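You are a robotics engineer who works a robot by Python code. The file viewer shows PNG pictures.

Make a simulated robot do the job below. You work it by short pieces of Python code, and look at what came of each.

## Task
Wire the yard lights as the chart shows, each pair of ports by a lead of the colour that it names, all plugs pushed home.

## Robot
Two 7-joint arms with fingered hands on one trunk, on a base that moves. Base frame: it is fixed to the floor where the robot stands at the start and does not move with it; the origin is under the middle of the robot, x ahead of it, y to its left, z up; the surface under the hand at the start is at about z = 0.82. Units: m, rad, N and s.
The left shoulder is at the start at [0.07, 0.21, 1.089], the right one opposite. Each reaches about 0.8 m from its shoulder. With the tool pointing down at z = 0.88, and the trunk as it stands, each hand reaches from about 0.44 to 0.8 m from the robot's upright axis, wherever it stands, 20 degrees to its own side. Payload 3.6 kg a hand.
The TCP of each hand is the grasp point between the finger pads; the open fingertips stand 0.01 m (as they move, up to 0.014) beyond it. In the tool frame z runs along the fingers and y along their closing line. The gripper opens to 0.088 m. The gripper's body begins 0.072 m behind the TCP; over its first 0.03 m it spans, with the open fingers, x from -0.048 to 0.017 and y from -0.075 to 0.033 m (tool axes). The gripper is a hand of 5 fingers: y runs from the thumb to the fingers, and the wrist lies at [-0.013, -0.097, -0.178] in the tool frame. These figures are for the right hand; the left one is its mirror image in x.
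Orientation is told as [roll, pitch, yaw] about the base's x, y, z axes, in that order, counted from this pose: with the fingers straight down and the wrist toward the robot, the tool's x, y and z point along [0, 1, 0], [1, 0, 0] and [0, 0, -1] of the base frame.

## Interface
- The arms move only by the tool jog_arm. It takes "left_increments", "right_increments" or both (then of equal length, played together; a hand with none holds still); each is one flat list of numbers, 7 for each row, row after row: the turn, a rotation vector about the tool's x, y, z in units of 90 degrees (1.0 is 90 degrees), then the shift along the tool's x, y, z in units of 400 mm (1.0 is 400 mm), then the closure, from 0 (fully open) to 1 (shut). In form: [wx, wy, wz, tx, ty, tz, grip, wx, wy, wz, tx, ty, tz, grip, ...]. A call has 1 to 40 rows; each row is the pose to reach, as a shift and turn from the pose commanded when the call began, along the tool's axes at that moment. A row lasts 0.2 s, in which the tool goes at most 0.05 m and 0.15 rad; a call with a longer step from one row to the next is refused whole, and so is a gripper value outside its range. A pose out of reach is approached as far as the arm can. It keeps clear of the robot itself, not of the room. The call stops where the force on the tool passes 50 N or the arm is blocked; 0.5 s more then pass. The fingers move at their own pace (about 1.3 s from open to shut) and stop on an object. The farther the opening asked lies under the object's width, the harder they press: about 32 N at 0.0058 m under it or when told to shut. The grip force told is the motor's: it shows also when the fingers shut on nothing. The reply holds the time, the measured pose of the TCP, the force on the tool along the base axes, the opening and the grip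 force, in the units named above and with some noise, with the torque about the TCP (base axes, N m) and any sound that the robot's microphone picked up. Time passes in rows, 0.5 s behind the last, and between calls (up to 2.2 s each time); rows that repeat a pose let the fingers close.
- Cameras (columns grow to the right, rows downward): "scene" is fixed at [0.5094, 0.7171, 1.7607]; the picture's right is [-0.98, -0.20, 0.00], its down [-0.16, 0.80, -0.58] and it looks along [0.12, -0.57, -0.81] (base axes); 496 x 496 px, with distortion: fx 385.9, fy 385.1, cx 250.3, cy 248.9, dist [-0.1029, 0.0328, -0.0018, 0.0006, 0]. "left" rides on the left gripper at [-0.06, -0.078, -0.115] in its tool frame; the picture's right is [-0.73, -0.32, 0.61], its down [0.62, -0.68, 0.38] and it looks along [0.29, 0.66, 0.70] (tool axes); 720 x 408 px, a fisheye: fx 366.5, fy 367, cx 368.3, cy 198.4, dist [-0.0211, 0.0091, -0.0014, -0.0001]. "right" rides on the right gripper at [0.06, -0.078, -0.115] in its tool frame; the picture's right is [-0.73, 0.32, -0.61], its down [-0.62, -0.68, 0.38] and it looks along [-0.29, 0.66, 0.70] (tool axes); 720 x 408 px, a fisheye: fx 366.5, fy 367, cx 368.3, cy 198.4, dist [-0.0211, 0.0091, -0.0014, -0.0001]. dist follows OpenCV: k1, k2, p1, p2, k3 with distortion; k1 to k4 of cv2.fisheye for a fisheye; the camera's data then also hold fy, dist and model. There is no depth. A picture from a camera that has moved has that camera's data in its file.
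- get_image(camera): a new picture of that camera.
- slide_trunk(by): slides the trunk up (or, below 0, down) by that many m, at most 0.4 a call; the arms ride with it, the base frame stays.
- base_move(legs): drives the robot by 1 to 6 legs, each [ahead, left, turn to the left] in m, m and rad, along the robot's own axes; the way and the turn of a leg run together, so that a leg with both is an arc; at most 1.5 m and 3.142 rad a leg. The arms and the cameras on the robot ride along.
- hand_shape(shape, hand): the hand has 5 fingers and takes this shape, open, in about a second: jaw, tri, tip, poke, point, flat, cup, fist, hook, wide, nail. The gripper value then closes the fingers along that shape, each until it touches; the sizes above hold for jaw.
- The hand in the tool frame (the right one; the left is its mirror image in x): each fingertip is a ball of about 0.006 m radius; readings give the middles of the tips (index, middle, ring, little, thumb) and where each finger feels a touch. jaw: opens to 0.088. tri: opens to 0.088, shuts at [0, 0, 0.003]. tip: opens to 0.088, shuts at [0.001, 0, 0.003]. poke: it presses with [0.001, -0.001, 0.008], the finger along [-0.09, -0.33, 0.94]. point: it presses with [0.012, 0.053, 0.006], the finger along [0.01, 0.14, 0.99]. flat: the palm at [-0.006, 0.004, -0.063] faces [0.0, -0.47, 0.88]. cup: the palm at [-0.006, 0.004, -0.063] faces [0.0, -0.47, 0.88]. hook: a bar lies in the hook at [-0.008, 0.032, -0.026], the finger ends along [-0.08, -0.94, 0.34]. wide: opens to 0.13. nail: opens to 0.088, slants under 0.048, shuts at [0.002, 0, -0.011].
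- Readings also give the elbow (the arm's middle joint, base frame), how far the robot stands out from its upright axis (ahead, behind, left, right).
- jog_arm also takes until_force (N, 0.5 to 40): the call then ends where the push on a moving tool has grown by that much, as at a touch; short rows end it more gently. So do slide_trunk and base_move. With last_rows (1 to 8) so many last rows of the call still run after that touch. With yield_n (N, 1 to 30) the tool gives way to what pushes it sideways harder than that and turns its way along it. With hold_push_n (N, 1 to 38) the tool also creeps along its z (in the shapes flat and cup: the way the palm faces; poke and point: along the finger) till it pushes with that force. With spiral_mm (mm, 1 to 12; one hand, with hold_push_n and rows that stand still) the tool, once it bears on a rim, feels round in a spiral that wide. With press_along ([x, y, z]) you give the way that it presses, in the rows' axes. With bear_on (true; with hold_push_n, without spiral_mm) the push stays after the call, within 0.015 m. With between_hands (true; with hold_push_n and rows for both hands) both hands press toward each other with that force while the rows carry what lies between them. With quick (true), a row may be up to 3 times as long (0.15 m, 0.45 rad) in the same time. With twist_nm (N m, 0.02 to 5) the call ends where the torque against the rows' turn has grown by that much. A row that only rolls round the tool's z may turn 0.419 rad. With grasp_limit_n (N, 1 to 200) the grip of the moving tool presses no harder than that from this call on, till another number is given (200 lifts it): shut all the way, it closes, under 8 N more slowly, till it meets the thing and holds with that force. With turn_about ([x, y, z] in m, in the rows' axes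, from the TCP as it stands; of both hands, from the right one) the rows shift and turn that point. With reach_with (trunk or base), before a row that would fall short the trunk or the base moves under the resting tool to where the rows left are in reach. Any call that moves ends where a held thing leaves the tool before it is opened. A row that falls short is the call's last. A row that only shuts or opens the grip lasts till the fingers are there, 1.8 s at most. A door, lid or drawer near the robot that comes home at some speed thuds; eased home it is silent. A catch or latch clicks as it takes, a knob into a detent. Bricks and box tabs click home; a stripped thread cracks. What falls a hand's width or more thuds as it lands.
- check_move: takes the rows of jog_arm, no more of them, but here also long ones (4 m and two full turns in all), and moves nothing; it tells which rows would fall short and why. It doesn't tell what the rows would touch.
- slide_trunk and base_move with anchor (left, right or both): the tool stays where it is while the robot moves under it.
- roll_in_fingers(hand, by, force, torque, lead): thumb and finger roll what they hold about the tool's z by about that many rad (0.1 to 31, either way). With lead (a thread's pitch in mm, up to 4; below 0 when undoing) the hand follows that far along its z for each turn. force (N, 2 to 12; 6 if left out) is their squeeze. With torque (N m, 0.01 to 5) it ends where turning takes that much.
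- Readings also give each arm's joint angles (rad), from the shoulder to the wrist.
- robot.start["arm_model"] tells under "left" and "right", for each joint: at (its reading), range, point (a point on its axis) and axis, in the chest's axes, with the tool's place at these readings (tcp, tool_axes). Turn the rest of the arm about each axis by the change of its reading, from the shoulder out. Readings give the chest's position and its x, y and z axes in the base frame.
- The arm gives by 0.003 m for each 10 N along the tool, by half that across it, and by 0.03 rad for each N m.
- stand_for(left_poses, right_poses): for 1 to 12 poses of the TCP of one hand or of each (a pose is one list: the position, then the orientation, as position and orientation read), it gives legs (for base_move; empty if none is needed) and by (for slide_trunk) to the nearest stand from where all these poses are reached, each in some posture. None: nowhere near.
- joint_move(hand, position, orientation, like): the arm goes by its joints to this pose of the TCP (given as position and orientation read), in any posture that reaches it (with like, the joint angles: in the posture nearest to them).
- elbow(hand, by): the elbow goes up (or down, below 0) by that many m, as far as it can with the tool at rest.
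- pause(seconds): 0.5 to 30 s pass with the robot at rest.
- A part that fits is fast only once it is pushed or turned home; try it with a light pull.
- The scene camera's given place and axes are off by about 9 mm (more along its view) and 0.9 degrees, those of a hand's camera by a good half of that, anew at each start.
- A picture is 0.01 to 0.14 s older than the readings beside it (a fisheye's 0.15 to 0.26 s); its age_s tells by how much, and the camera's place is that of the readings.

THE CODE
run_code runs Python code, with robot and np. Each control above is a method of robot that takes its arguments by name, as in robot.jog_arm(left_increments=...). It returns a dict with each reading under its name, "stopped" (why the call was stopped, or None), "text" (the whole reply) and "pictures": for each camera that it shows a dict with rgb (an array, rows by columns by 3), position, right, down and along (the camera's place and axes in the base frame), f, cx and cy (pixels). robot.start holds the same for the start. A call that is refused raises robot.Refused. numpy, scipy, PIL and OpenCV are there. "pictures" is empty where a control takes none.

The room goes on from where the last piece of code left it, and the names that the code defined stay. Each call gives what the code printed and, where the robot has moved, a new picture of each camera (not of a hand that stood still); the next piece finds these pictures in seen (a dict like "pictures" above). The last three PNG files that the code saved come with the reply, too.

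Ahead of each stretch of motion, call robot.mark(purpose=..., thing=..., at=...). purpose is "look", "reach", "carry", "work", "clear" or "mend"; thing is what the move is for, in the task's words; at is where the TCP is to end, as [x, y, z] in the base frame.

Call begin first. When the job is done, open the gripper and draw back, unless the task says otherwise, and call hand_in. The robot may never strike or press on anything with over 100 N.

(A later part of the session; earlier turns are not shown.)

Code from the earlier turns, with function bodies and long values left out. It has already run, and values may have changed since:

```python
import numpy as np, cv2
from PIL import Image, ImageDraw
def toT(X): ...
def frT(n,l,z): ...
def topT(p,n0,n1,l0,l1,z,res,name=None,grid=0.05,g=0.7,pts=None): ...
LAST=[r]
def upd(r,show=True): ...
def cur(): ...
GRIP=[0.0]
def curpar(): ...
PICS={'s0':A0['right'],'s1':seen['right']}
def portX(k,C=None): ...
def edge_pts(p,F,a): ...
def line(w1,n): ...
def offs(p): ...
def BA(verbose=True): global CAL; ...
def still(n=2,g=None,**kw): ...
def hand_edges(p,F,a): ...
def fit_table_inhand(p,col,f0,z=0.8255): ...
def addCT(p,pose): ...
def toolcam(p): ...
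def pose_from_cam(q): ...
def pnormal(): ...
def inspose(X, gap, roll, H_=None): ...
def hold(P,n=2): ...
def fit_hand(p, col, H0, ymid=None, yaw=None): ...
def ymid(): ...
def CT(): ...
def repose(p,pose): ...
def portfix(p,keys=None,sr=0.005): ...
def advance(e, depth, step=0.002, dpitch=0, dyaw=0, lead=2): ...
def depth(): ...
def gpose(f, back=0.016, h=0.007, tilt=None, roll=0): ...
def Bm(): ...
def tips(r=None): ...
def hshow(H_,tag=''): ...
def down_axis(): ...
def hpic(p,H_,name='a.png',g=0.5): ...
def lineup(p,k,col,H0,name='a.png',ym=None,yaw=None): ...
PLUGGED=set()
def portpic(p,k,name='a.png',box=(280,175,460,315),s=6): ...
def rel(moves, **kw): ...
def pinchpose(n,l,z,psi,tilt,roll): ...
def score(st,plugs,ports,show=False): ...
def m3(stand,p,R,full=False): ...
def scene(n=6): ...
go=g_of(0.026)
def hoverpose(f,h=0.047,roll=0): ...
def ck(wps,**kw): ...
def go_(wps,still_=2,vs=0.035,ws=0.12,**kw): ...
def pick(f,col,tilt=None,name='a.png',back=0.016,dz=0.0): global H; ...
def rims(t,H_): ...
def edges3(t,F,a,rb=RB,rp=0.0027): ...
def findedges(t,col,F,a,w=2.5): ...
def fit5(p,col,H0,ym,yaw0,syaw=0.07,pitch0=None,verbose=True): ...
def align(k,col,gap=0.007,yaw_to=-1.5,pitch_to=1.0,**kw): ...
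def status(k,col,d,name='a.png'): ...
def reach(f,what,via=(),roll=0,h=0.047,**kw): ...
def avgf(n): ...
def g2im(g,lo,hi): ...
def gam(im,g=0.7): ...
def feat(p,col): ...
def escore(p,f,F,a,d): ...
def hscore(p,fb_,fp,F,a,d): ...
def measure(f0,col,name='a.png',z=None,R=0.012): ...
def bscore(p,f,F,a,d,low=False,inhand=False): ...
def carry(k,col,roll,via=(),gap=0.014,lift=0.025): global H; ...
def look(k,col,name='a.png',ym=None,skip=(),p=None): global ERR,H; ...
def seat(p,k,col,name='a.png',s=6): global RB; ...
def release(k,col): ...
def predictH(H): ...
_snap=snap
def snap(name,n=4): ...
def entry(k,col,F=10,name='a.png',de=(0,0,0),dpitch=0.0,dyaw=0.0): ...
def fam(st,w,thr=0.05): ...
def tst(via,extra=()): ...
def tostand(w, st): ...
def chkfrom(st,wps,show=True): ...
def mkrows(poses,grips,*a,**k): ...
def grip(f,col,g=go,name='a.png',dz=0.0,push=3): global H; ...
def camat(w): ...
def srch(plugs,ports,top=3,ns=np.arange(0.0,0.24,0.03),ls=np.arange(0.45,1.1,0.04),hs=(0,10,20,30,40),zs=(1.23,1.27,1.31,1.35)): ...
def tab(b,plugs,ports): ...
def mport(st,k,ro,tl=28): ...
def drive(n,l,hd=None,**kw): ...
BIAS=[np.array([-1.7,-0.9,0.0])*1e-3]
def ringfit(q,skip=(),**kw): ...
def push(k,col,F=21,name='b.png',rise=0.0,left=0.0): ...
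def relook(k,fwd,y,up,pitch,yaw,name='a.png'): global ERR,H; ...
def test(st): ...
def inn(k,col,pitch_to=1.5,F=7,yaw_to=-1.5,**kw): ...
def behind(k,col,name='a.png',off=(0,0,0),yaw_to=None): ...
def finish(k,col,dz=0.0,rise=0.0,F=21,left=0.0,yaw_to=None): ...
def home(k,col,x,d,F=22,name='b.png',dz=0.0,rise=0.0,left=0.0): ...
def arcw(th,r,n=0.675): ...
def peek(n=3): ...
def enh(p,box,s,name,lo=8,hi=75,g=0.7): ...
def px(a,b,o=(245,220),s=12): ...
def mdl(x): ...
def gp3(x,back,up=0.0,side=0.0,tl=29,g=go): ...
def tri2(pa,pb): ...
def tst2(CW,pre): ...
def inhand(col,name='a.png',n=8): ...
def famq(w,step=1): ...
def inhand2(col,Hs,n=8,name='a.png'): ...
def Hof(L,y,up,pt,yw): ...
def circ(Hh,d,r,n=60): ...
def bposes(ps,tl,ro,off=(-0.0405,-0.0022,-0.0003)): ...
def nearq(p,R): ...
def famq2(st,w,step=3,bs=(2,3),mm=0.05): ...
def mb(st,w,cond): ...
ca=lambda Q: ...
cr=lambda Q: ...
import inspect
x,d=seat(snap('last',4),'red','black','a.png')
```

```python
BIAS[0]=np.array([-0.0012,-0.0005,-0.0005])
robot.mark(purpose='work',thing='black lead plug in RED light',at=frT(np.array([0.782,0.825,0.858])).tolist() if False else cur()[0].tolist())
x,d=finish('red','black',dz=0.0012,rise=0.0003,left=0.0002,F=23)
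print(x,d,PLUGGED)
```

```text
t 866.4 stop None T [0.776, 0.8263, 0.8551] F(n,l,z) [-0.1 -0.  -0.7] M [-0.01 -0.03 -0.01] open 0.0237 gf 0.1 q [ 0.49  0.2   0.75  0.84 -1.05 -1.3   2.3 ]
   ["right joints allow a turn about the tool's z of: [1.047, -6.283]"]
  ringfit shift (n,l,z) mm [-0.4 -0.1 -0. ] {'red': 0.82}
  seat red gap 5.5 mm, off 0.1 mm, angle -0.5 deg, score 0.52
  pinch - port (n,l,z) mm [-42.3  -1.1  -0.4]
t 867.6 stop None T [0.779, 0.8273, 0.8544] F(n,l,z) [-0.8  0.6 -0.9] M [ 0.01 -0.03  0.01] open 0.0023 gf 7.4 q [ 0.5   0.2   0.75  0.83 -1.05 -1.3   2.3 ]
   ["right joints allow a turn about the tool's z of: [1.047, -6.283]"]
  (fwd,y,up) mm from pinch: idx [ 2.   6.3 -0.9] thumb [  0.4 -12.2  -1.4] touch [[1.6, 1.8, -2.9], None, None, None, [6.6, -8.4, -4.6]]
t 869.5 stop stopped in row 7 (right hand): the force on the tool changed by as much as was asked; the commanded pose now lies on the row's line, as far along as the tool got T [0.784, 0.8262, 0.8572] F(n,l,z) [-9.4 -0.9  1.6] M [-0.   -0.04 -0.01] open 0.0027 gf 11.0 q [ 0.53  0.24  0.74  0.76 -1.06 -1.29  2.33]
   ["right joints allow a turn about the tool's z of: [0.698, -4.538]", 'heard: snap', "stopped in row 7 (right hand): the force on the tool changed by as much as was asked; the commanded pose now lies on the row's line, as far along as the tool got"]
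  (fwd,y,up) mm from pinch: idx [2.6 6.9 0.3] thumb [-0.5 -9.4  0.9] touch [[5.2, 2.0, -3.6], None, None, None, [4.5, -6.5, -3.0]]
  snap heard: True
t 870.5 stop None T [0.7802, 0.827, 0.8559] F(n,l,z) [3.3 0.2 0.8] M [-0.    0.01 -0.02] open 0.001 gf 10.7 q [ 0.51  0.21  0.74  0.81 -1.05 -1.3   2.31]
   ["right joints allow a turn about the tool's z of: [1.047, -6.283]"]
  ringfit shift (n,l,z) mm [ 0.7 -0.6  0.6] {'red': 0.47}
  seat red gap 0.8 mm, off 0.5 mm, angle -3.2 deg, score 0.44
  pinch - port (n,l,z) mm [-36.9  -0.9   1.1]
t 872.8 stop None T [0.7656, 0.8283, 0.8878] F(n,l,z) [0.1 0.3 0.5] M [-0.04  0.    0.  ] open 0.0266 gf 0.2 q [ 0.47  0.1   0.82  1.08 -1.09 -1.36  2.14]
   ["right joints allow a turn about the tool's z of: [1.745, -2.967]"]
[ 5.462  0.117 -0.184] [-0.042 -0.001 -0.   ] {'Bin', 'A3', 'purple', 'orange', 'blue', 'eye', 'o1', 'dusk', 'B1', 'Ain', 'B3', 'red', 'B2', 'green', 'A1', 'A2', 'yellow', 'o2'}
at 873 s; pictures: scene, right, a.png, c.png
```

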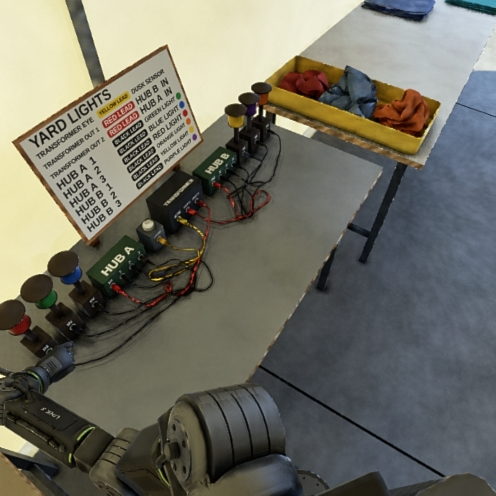

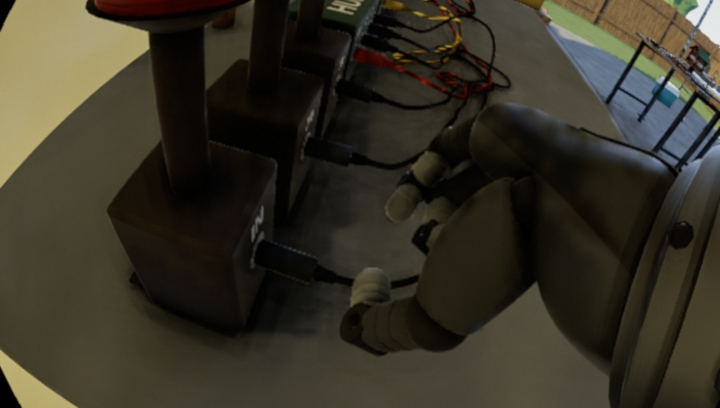

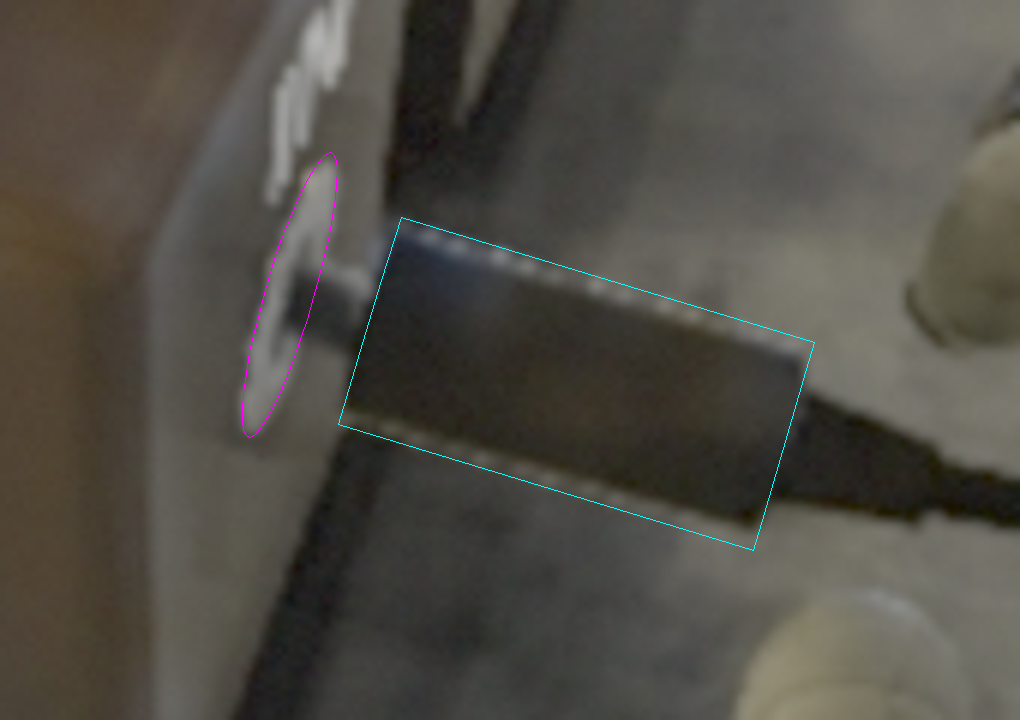

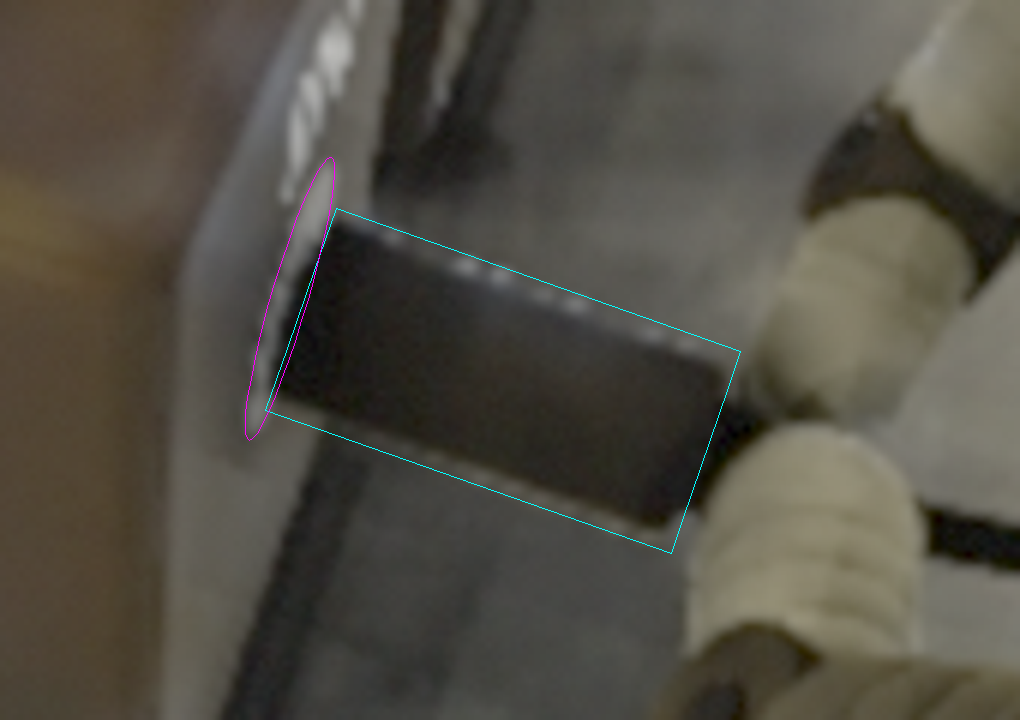

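```python
p=snap('last',4)
enh(p,(230,0,530,300),3,'a.png',0,110,0.8)
sc=scene(16)
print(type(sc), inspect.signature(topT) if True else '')
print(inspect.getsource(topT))
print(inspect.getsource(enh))
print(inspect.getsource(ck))
```

```text
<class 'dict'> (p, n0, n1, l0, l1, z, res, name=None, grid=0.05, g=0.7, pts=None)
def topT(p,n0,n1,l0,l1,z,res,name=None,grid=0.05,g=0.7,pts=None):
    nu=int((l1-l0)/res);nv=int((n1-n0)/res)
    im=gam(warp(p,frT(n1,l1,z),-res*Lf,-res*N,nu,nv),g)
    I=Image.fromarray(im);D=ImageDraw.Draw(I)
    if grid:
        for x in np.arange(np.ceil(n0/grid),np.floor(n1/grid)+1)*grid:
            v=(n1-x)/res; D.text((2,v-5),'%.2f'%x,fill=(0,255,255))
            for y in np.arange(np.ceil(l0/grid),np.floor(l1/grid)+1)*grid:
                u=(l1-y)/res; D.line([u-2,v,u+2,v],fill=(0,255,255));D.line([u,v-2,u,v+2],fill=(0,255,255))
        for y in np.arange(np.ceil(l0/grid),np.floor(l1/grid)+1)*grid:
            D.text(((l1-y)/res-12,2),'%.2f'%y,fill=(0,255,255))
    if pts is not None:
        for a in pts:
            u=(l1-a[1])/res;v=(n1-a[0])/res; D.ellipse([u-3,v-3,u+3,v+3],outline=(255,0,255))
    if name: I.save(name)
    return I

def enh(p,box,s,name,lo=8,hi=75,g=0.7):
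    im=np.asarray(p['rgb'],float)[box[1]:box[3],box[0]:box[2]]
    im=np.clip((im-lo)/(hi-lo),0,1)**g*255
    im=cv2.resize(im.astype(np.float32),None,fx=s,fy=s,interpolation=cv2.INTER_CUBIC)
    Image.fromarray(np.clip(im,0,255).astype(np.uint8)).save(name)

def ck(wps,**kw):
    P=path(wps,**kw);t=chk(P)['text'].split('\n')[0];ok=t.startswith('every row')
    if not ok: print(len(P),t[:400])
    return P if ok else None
at 873 s; pictures: a.png
```

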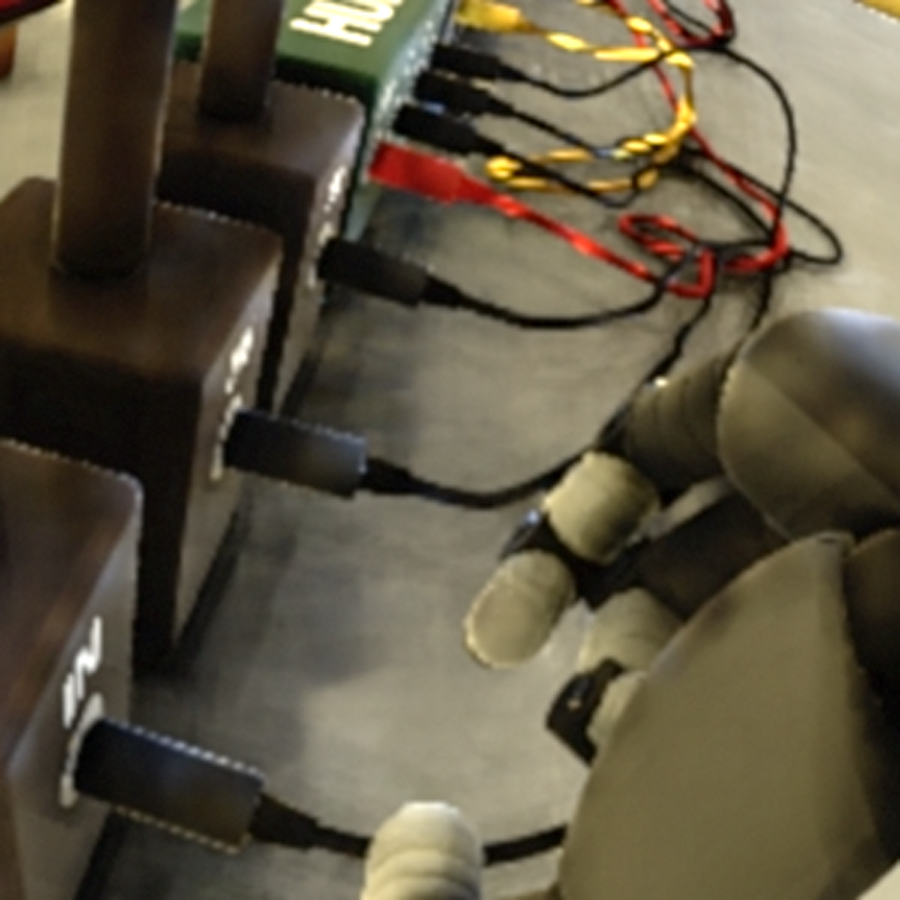

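```python
print(curpar())
robot.mark(purpose='clear',thing='yard lights, all wired',at=frT(0.62,0.79,0.98).tolist())
r=go_([np.r_[0.71,0.82,0.925,-4,28,-1,go],np.r_[0.62,0.79,0.98,12,28,0,go]])
sc=scene(16)
topT(sc,0.6,0.9,0.30,0.94,0.866,0.0005,'a.png',grid=0)
topT(sc,0.6,0.9,-0.32,0.32,0.866,0.0005,'b.png',grid=0)
p=snap('last',4)
```

```text
[ 0.766  0.828  0.888 -8.805 26.356 -3.151  0.705]
t 876.5 stop None T [0.6202, 0.7862, 0.9798] F(n,l,z) [ 0.6  0.2 -0.9] M [ 0.   -0.03 -0.03] open 0.0266 gf 0.1 q [ 1.68 -0.03  2.56  2.2  -2.68  0.48  1.96]
   ["right joints allow a turn about the tool's z of: [0.349, -1.396]"]
at 877 s; pictures: scene, right, a.png, b.png
```

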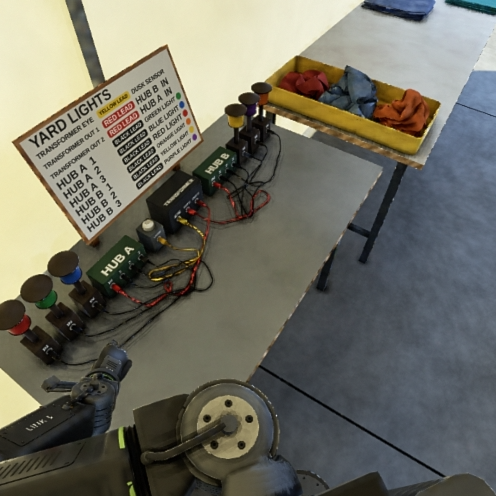

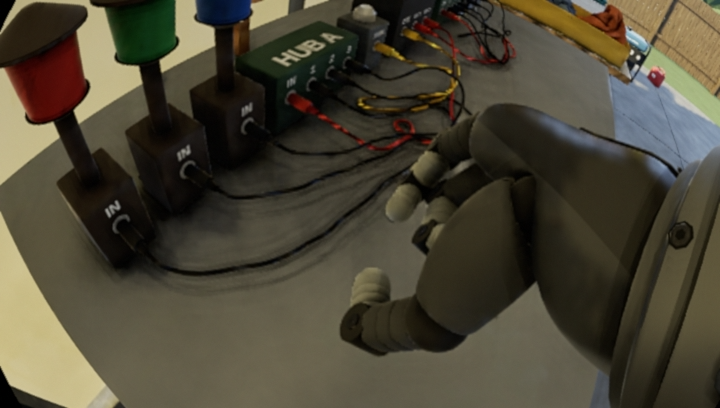

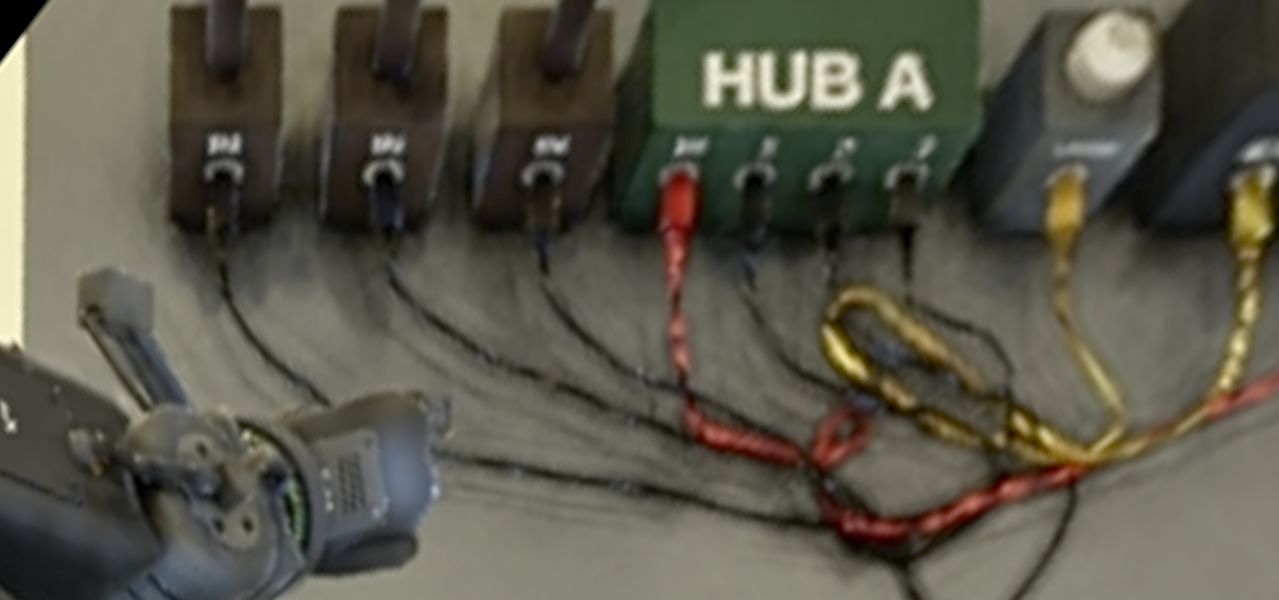

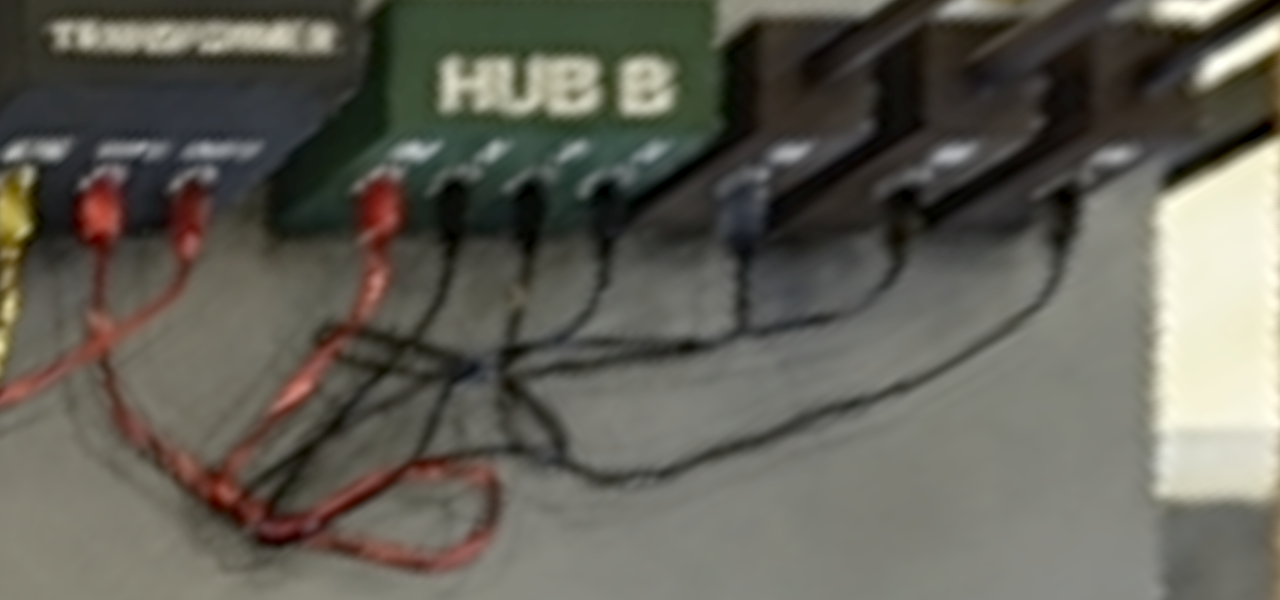

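```python
names=[k for k,v in globals().items() if isinstance(v,dict) and 'rgb' in v]
print(names)
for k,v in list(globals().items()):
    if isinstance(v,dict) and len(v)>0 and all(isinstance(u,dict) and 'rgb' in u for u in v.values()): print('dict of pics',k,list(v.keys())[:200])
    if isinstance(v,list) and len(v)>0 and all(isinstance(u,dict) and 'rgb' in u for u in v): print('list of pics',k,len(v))
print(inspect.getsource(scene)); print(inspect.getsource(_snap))
p=_snap('last',12)
enh(p,(350,0,530,90),7,'a.png',0,130,0.8)
l=robot.get_image(camera='left')
Image.fromarray(l['pictures']['left']['rgb']).save('b.png')
```

```text
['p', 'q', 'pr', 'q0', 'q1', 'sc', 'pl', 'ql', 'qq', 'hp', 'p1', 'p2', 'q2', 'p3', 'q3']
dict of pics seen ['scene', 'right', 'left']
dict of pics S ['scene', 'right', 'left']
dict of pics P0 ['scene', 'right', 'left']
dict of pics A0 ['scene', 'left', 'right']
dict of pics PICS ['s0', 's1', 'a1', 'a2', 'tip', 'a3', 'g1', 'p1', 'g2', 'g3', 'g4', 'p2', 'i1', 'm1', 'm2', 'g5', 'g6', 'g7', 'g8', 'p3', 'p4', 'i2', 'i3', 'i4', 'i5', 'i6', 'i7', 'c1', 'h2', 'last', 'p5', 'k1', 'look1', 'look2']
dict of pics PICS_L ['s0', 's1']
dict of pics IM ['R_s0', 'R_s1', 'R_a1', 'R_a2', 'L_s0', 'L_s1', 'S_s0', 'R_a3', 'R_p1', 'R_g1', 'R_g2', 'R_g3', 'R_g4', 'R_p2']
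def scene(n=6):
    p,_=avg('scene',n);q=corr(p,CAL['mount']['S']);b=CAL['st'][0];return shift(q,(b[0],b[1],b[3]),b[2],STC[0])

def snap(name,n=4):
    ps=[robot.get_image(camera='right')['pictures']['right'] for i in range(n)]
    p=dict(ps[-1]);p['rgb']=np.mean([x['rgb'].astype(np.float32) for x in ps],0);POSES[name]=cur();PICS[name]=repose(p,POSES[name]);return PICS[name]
at 877 s; pictures: a.png, b.png
```

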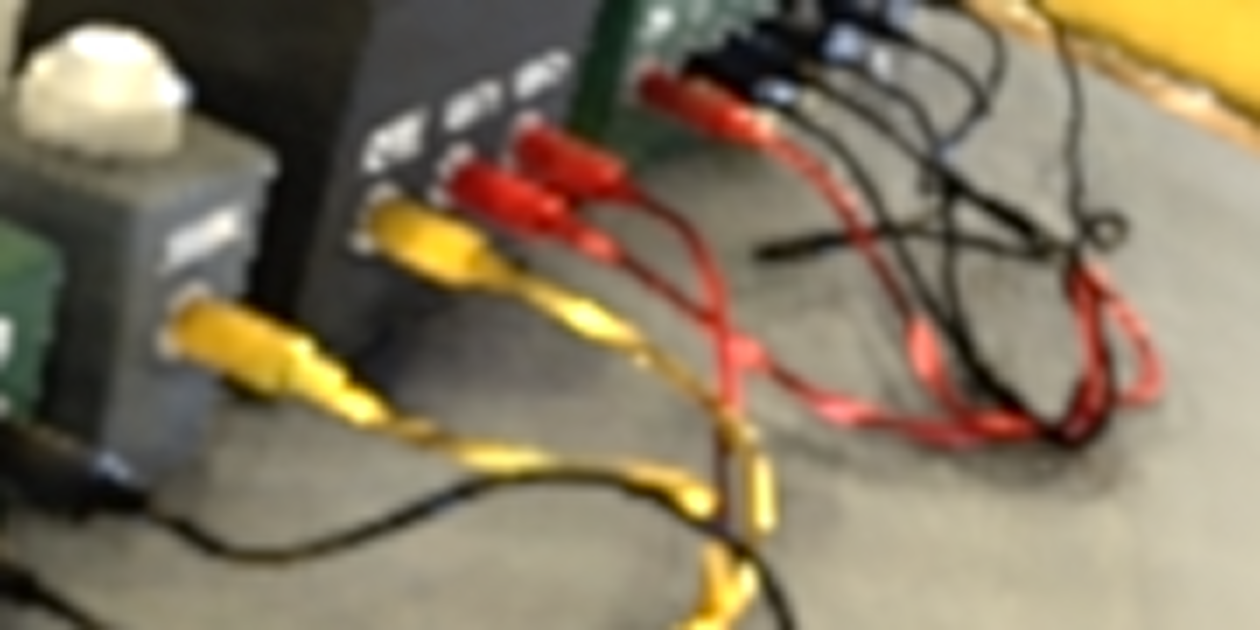

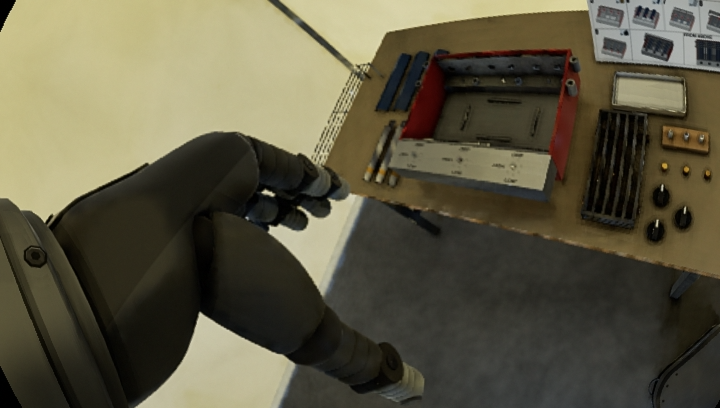

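```python
sc=scene(40)
def ov(l0,l1,keys,name,res=0.0002):
    n0,n1=0.74,0.84
    I=topT(sc,n0,n1,l0,l1,0.8658,res,None,grid=0,g=0.55)
    I2=I.copy();D=ImageDraw.Draw(I2)
    for k in keys:
        t=toT(portX(k));print(k,t)
        u=(l1-t[1])/res;v=(n1-t[0])/res
        D.rectangle([u-0.0061/res,v,u+0.0061/res,v+0.026/res],outline=(0,255,255))
    W=Image.new('RGB',(I.size[0],I.size[1]*2));W.paste(I,(0,0));W.paste(I2,(0,I.size[1]));W.save(name)
ov(-0.26,0.01,['yellow','purple','orange','B3'],'a.png')
ov(-0.02,0.30,['B3','B2','B1','Bin','o1','o2'],'b.png',0.00022)
```

```text
yellow [ 0.809 -0.053  0.866]
purple [ 0.809 -0.132  0.866]
orange [ 0.808 -0.213  0.866]
B3 [0.81  0.016 0.866]
B3 [0.81  0.016 0.866]
B2 [0.81  0.054 0.866]
B1 [0.81  0.092 0.866]
Bin [0.81  0.13  0.866]
o1 [0.811 0.268 0.866]
o2 [0.811 0.223 0.866]
at 877 s; pictures: a.png, b.png
```

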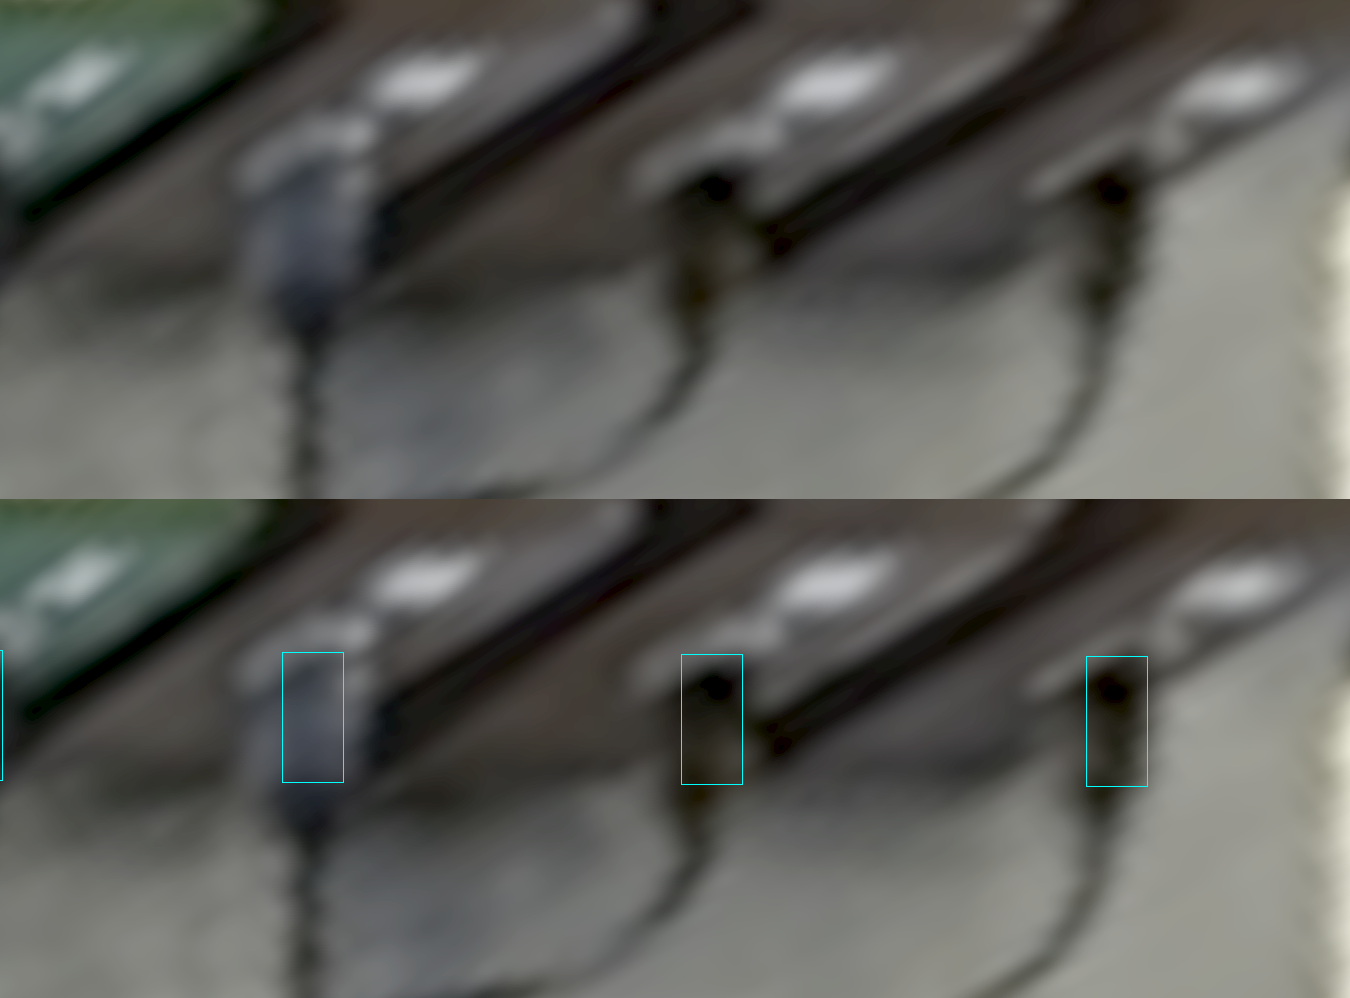

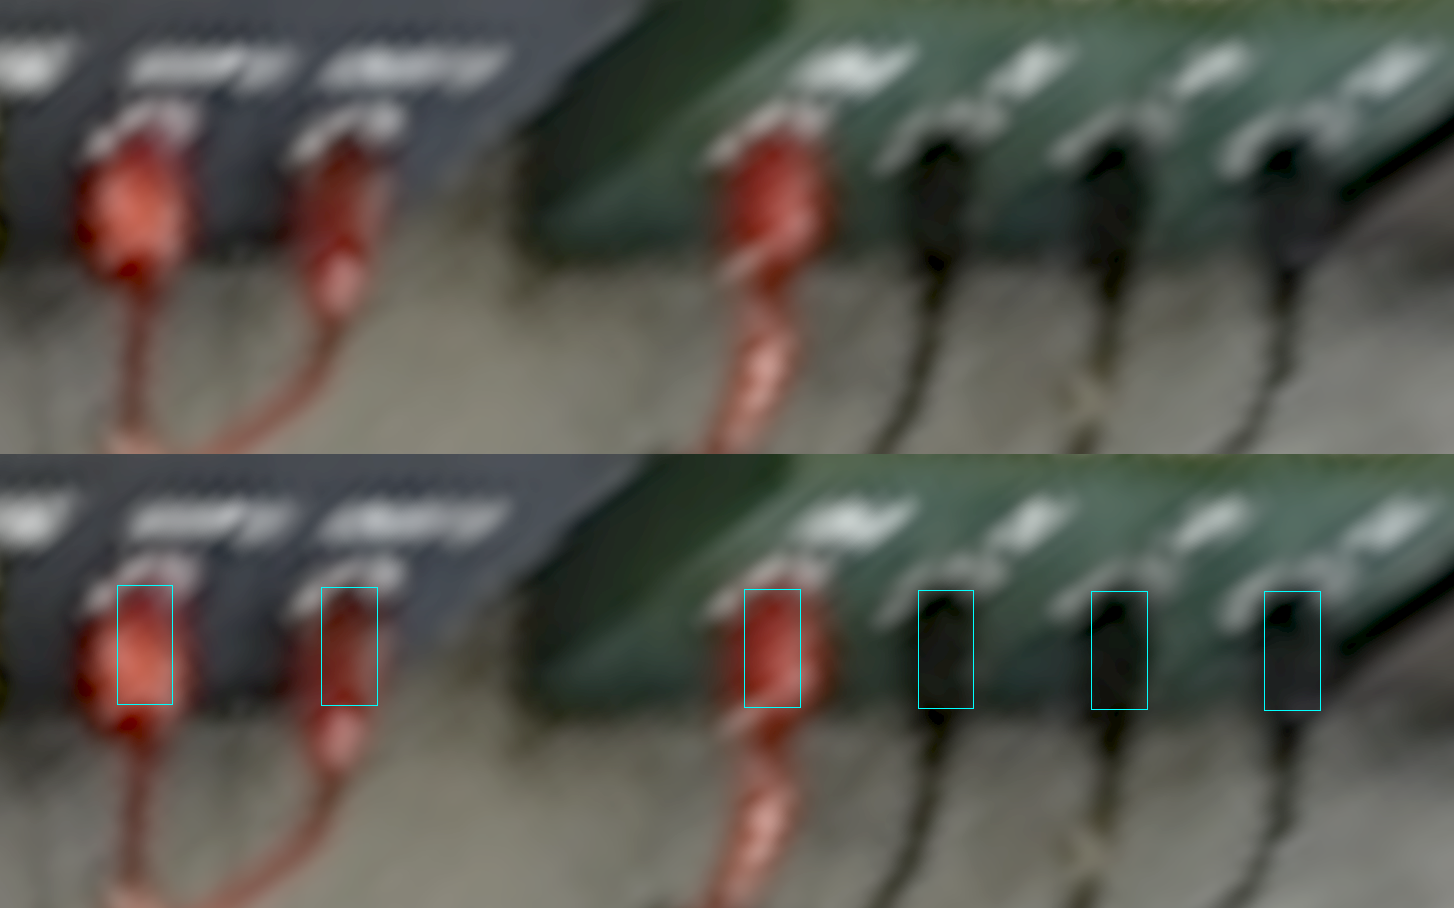

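```python
for k,nm in (('look1','a.png'),('look2','b.png')):
    p=PICS[k];print(k,toT(np.array(p['position'])))
    enh(p,(0,0,720,408),2,nm,0,140,0.75)
```

```text
look1 [ 0.54  -0.043  1.049]
look2 [0.46  0.268 1.051]
at 877 s; pictures: a.png, b.png
```

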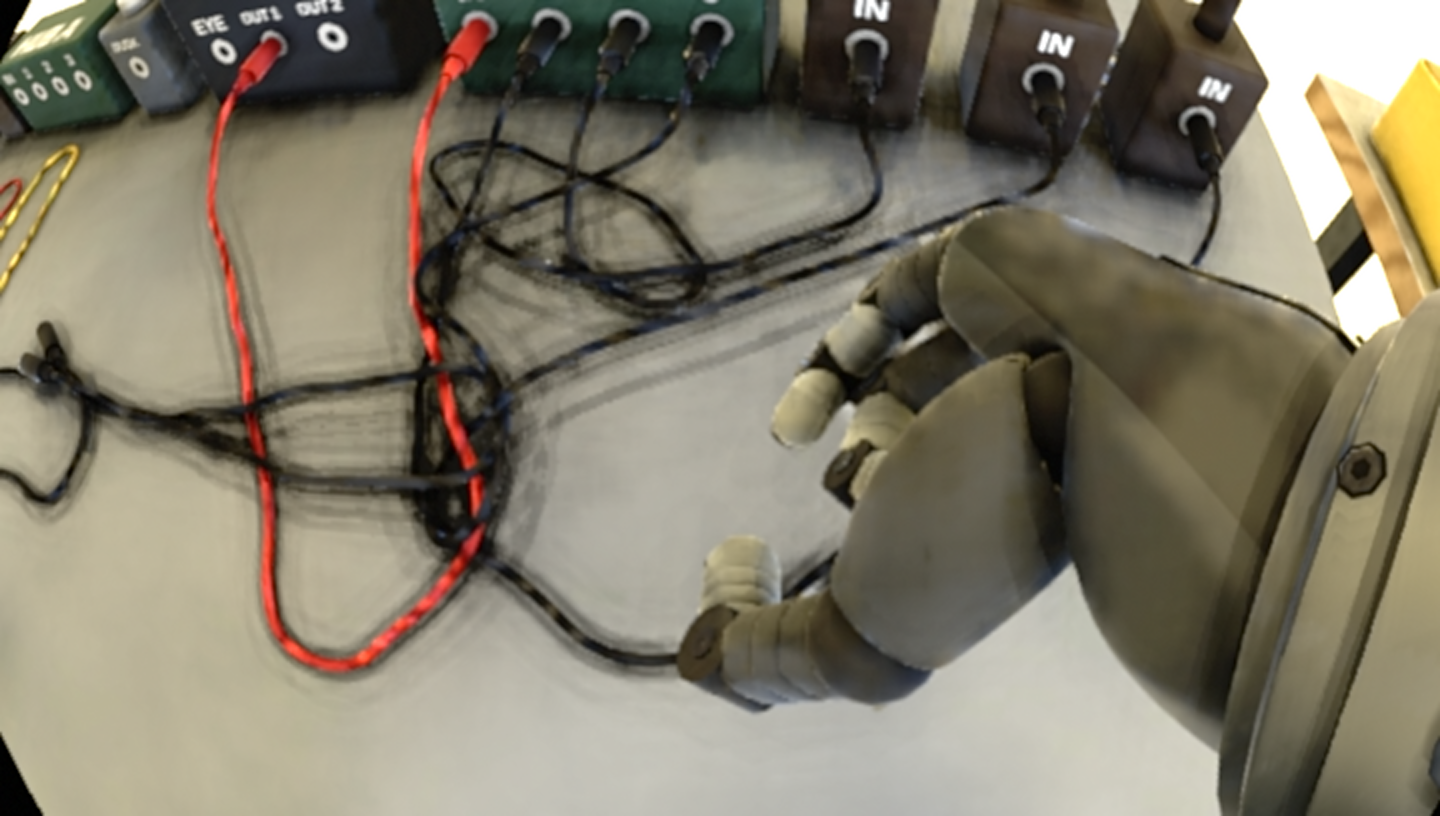

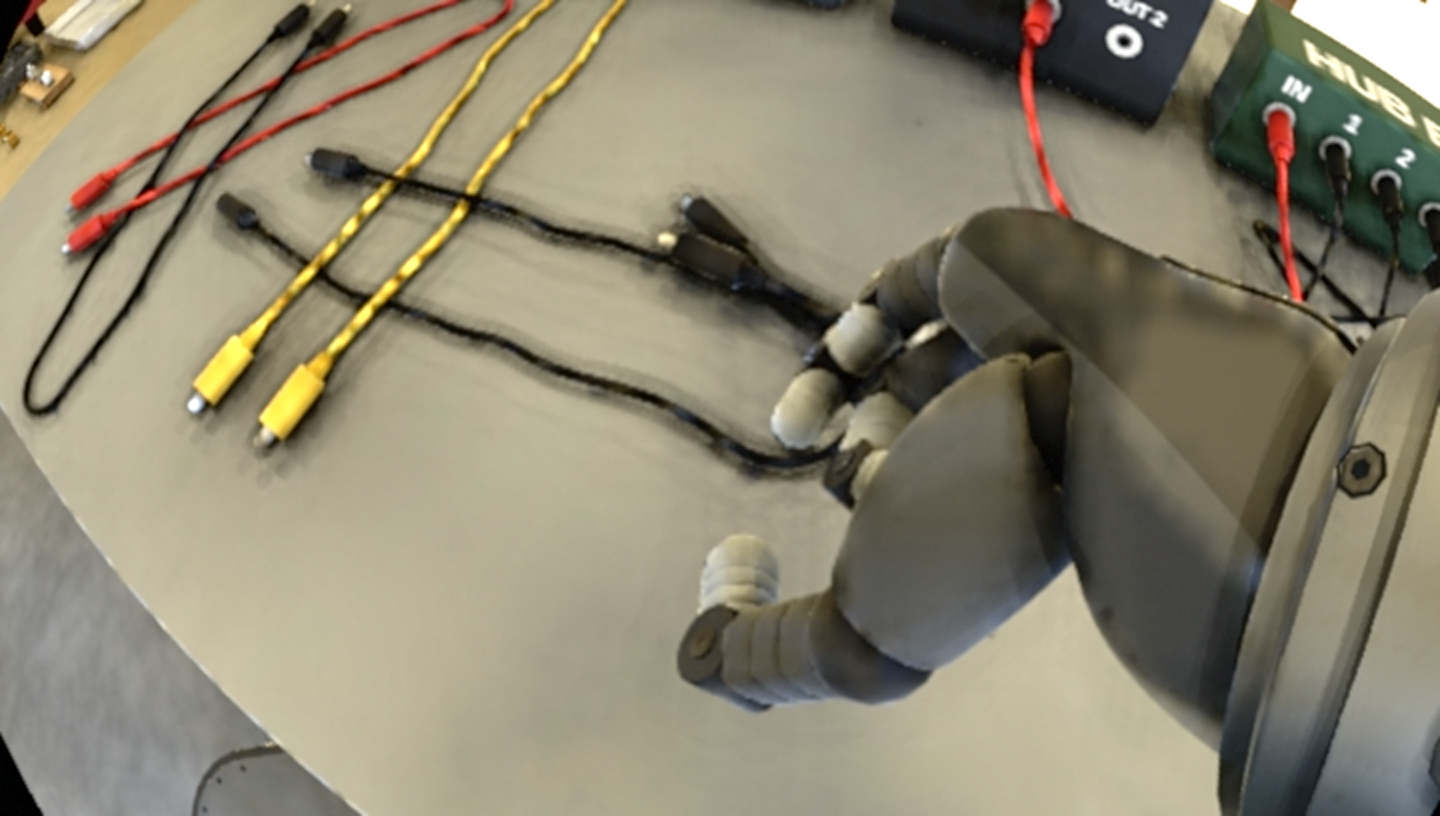

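```python
robot.mark(purpose='clear',thing='yard lights, all wired',at=cur()[0].tolist())
r=upd(robot.jog_arm(right_increments=[0,0,0,0,0,0,0.0]));GRIP[0]=0.0
sc=scene(8)
topT(sc,0.55,0.9,-0.30,0.94,0.866,0.0009,'a.png',grid=0)
```

```text
t 878.3 stop None T [0.6203, 0.7863, 0.9798] F(n,l,z) [ 0.8  0.5 -0.7] M [ 0.    0.   -0.01] open 0.0878 gf 0.1 q [ 1.68 -0.03  2.56  2.2  -2.68  0.47  1.96]
   ["right joints allow a turn about the tool's z of: [0.349, -1.571]"]
at 878 s; pictures: scene, right, a.png
```

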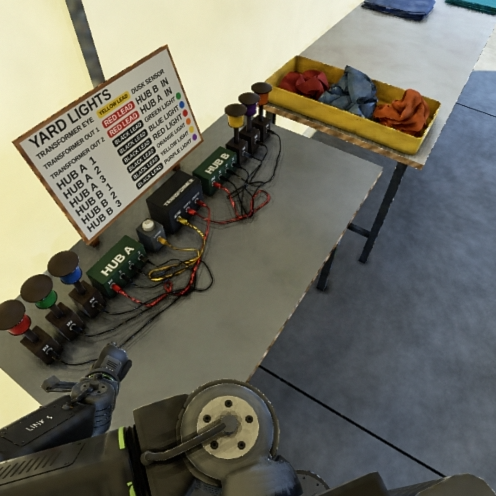

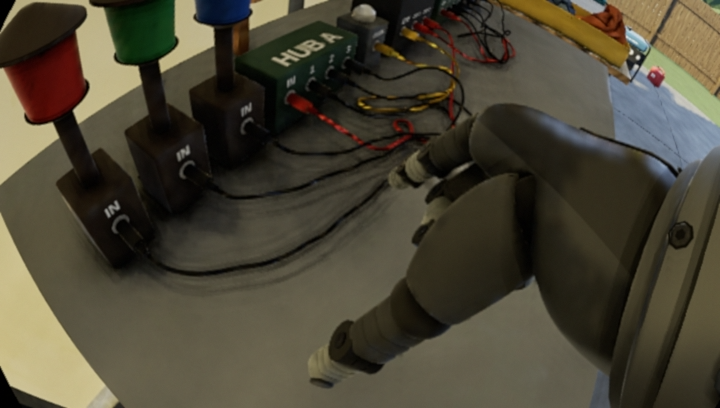

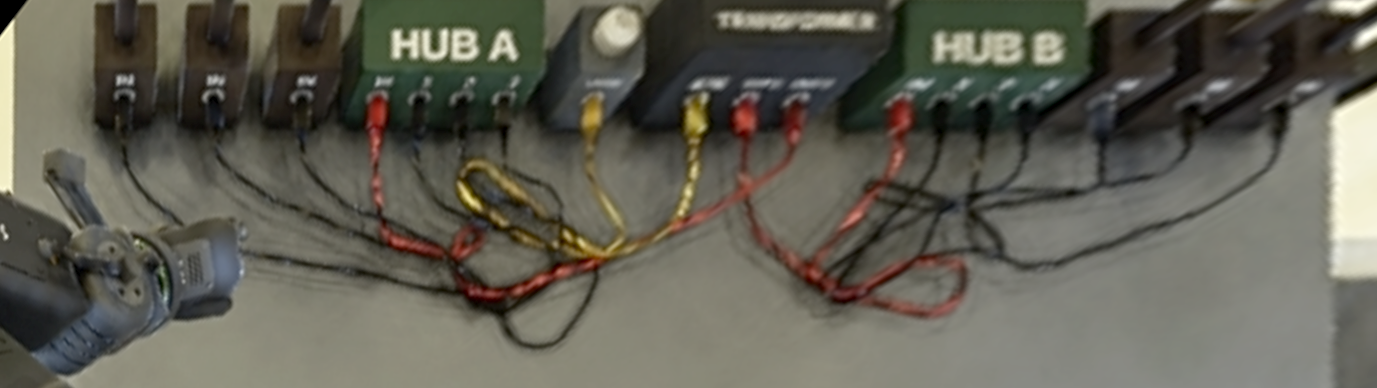

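Request:
hand_in()

```text
Handed in.
```

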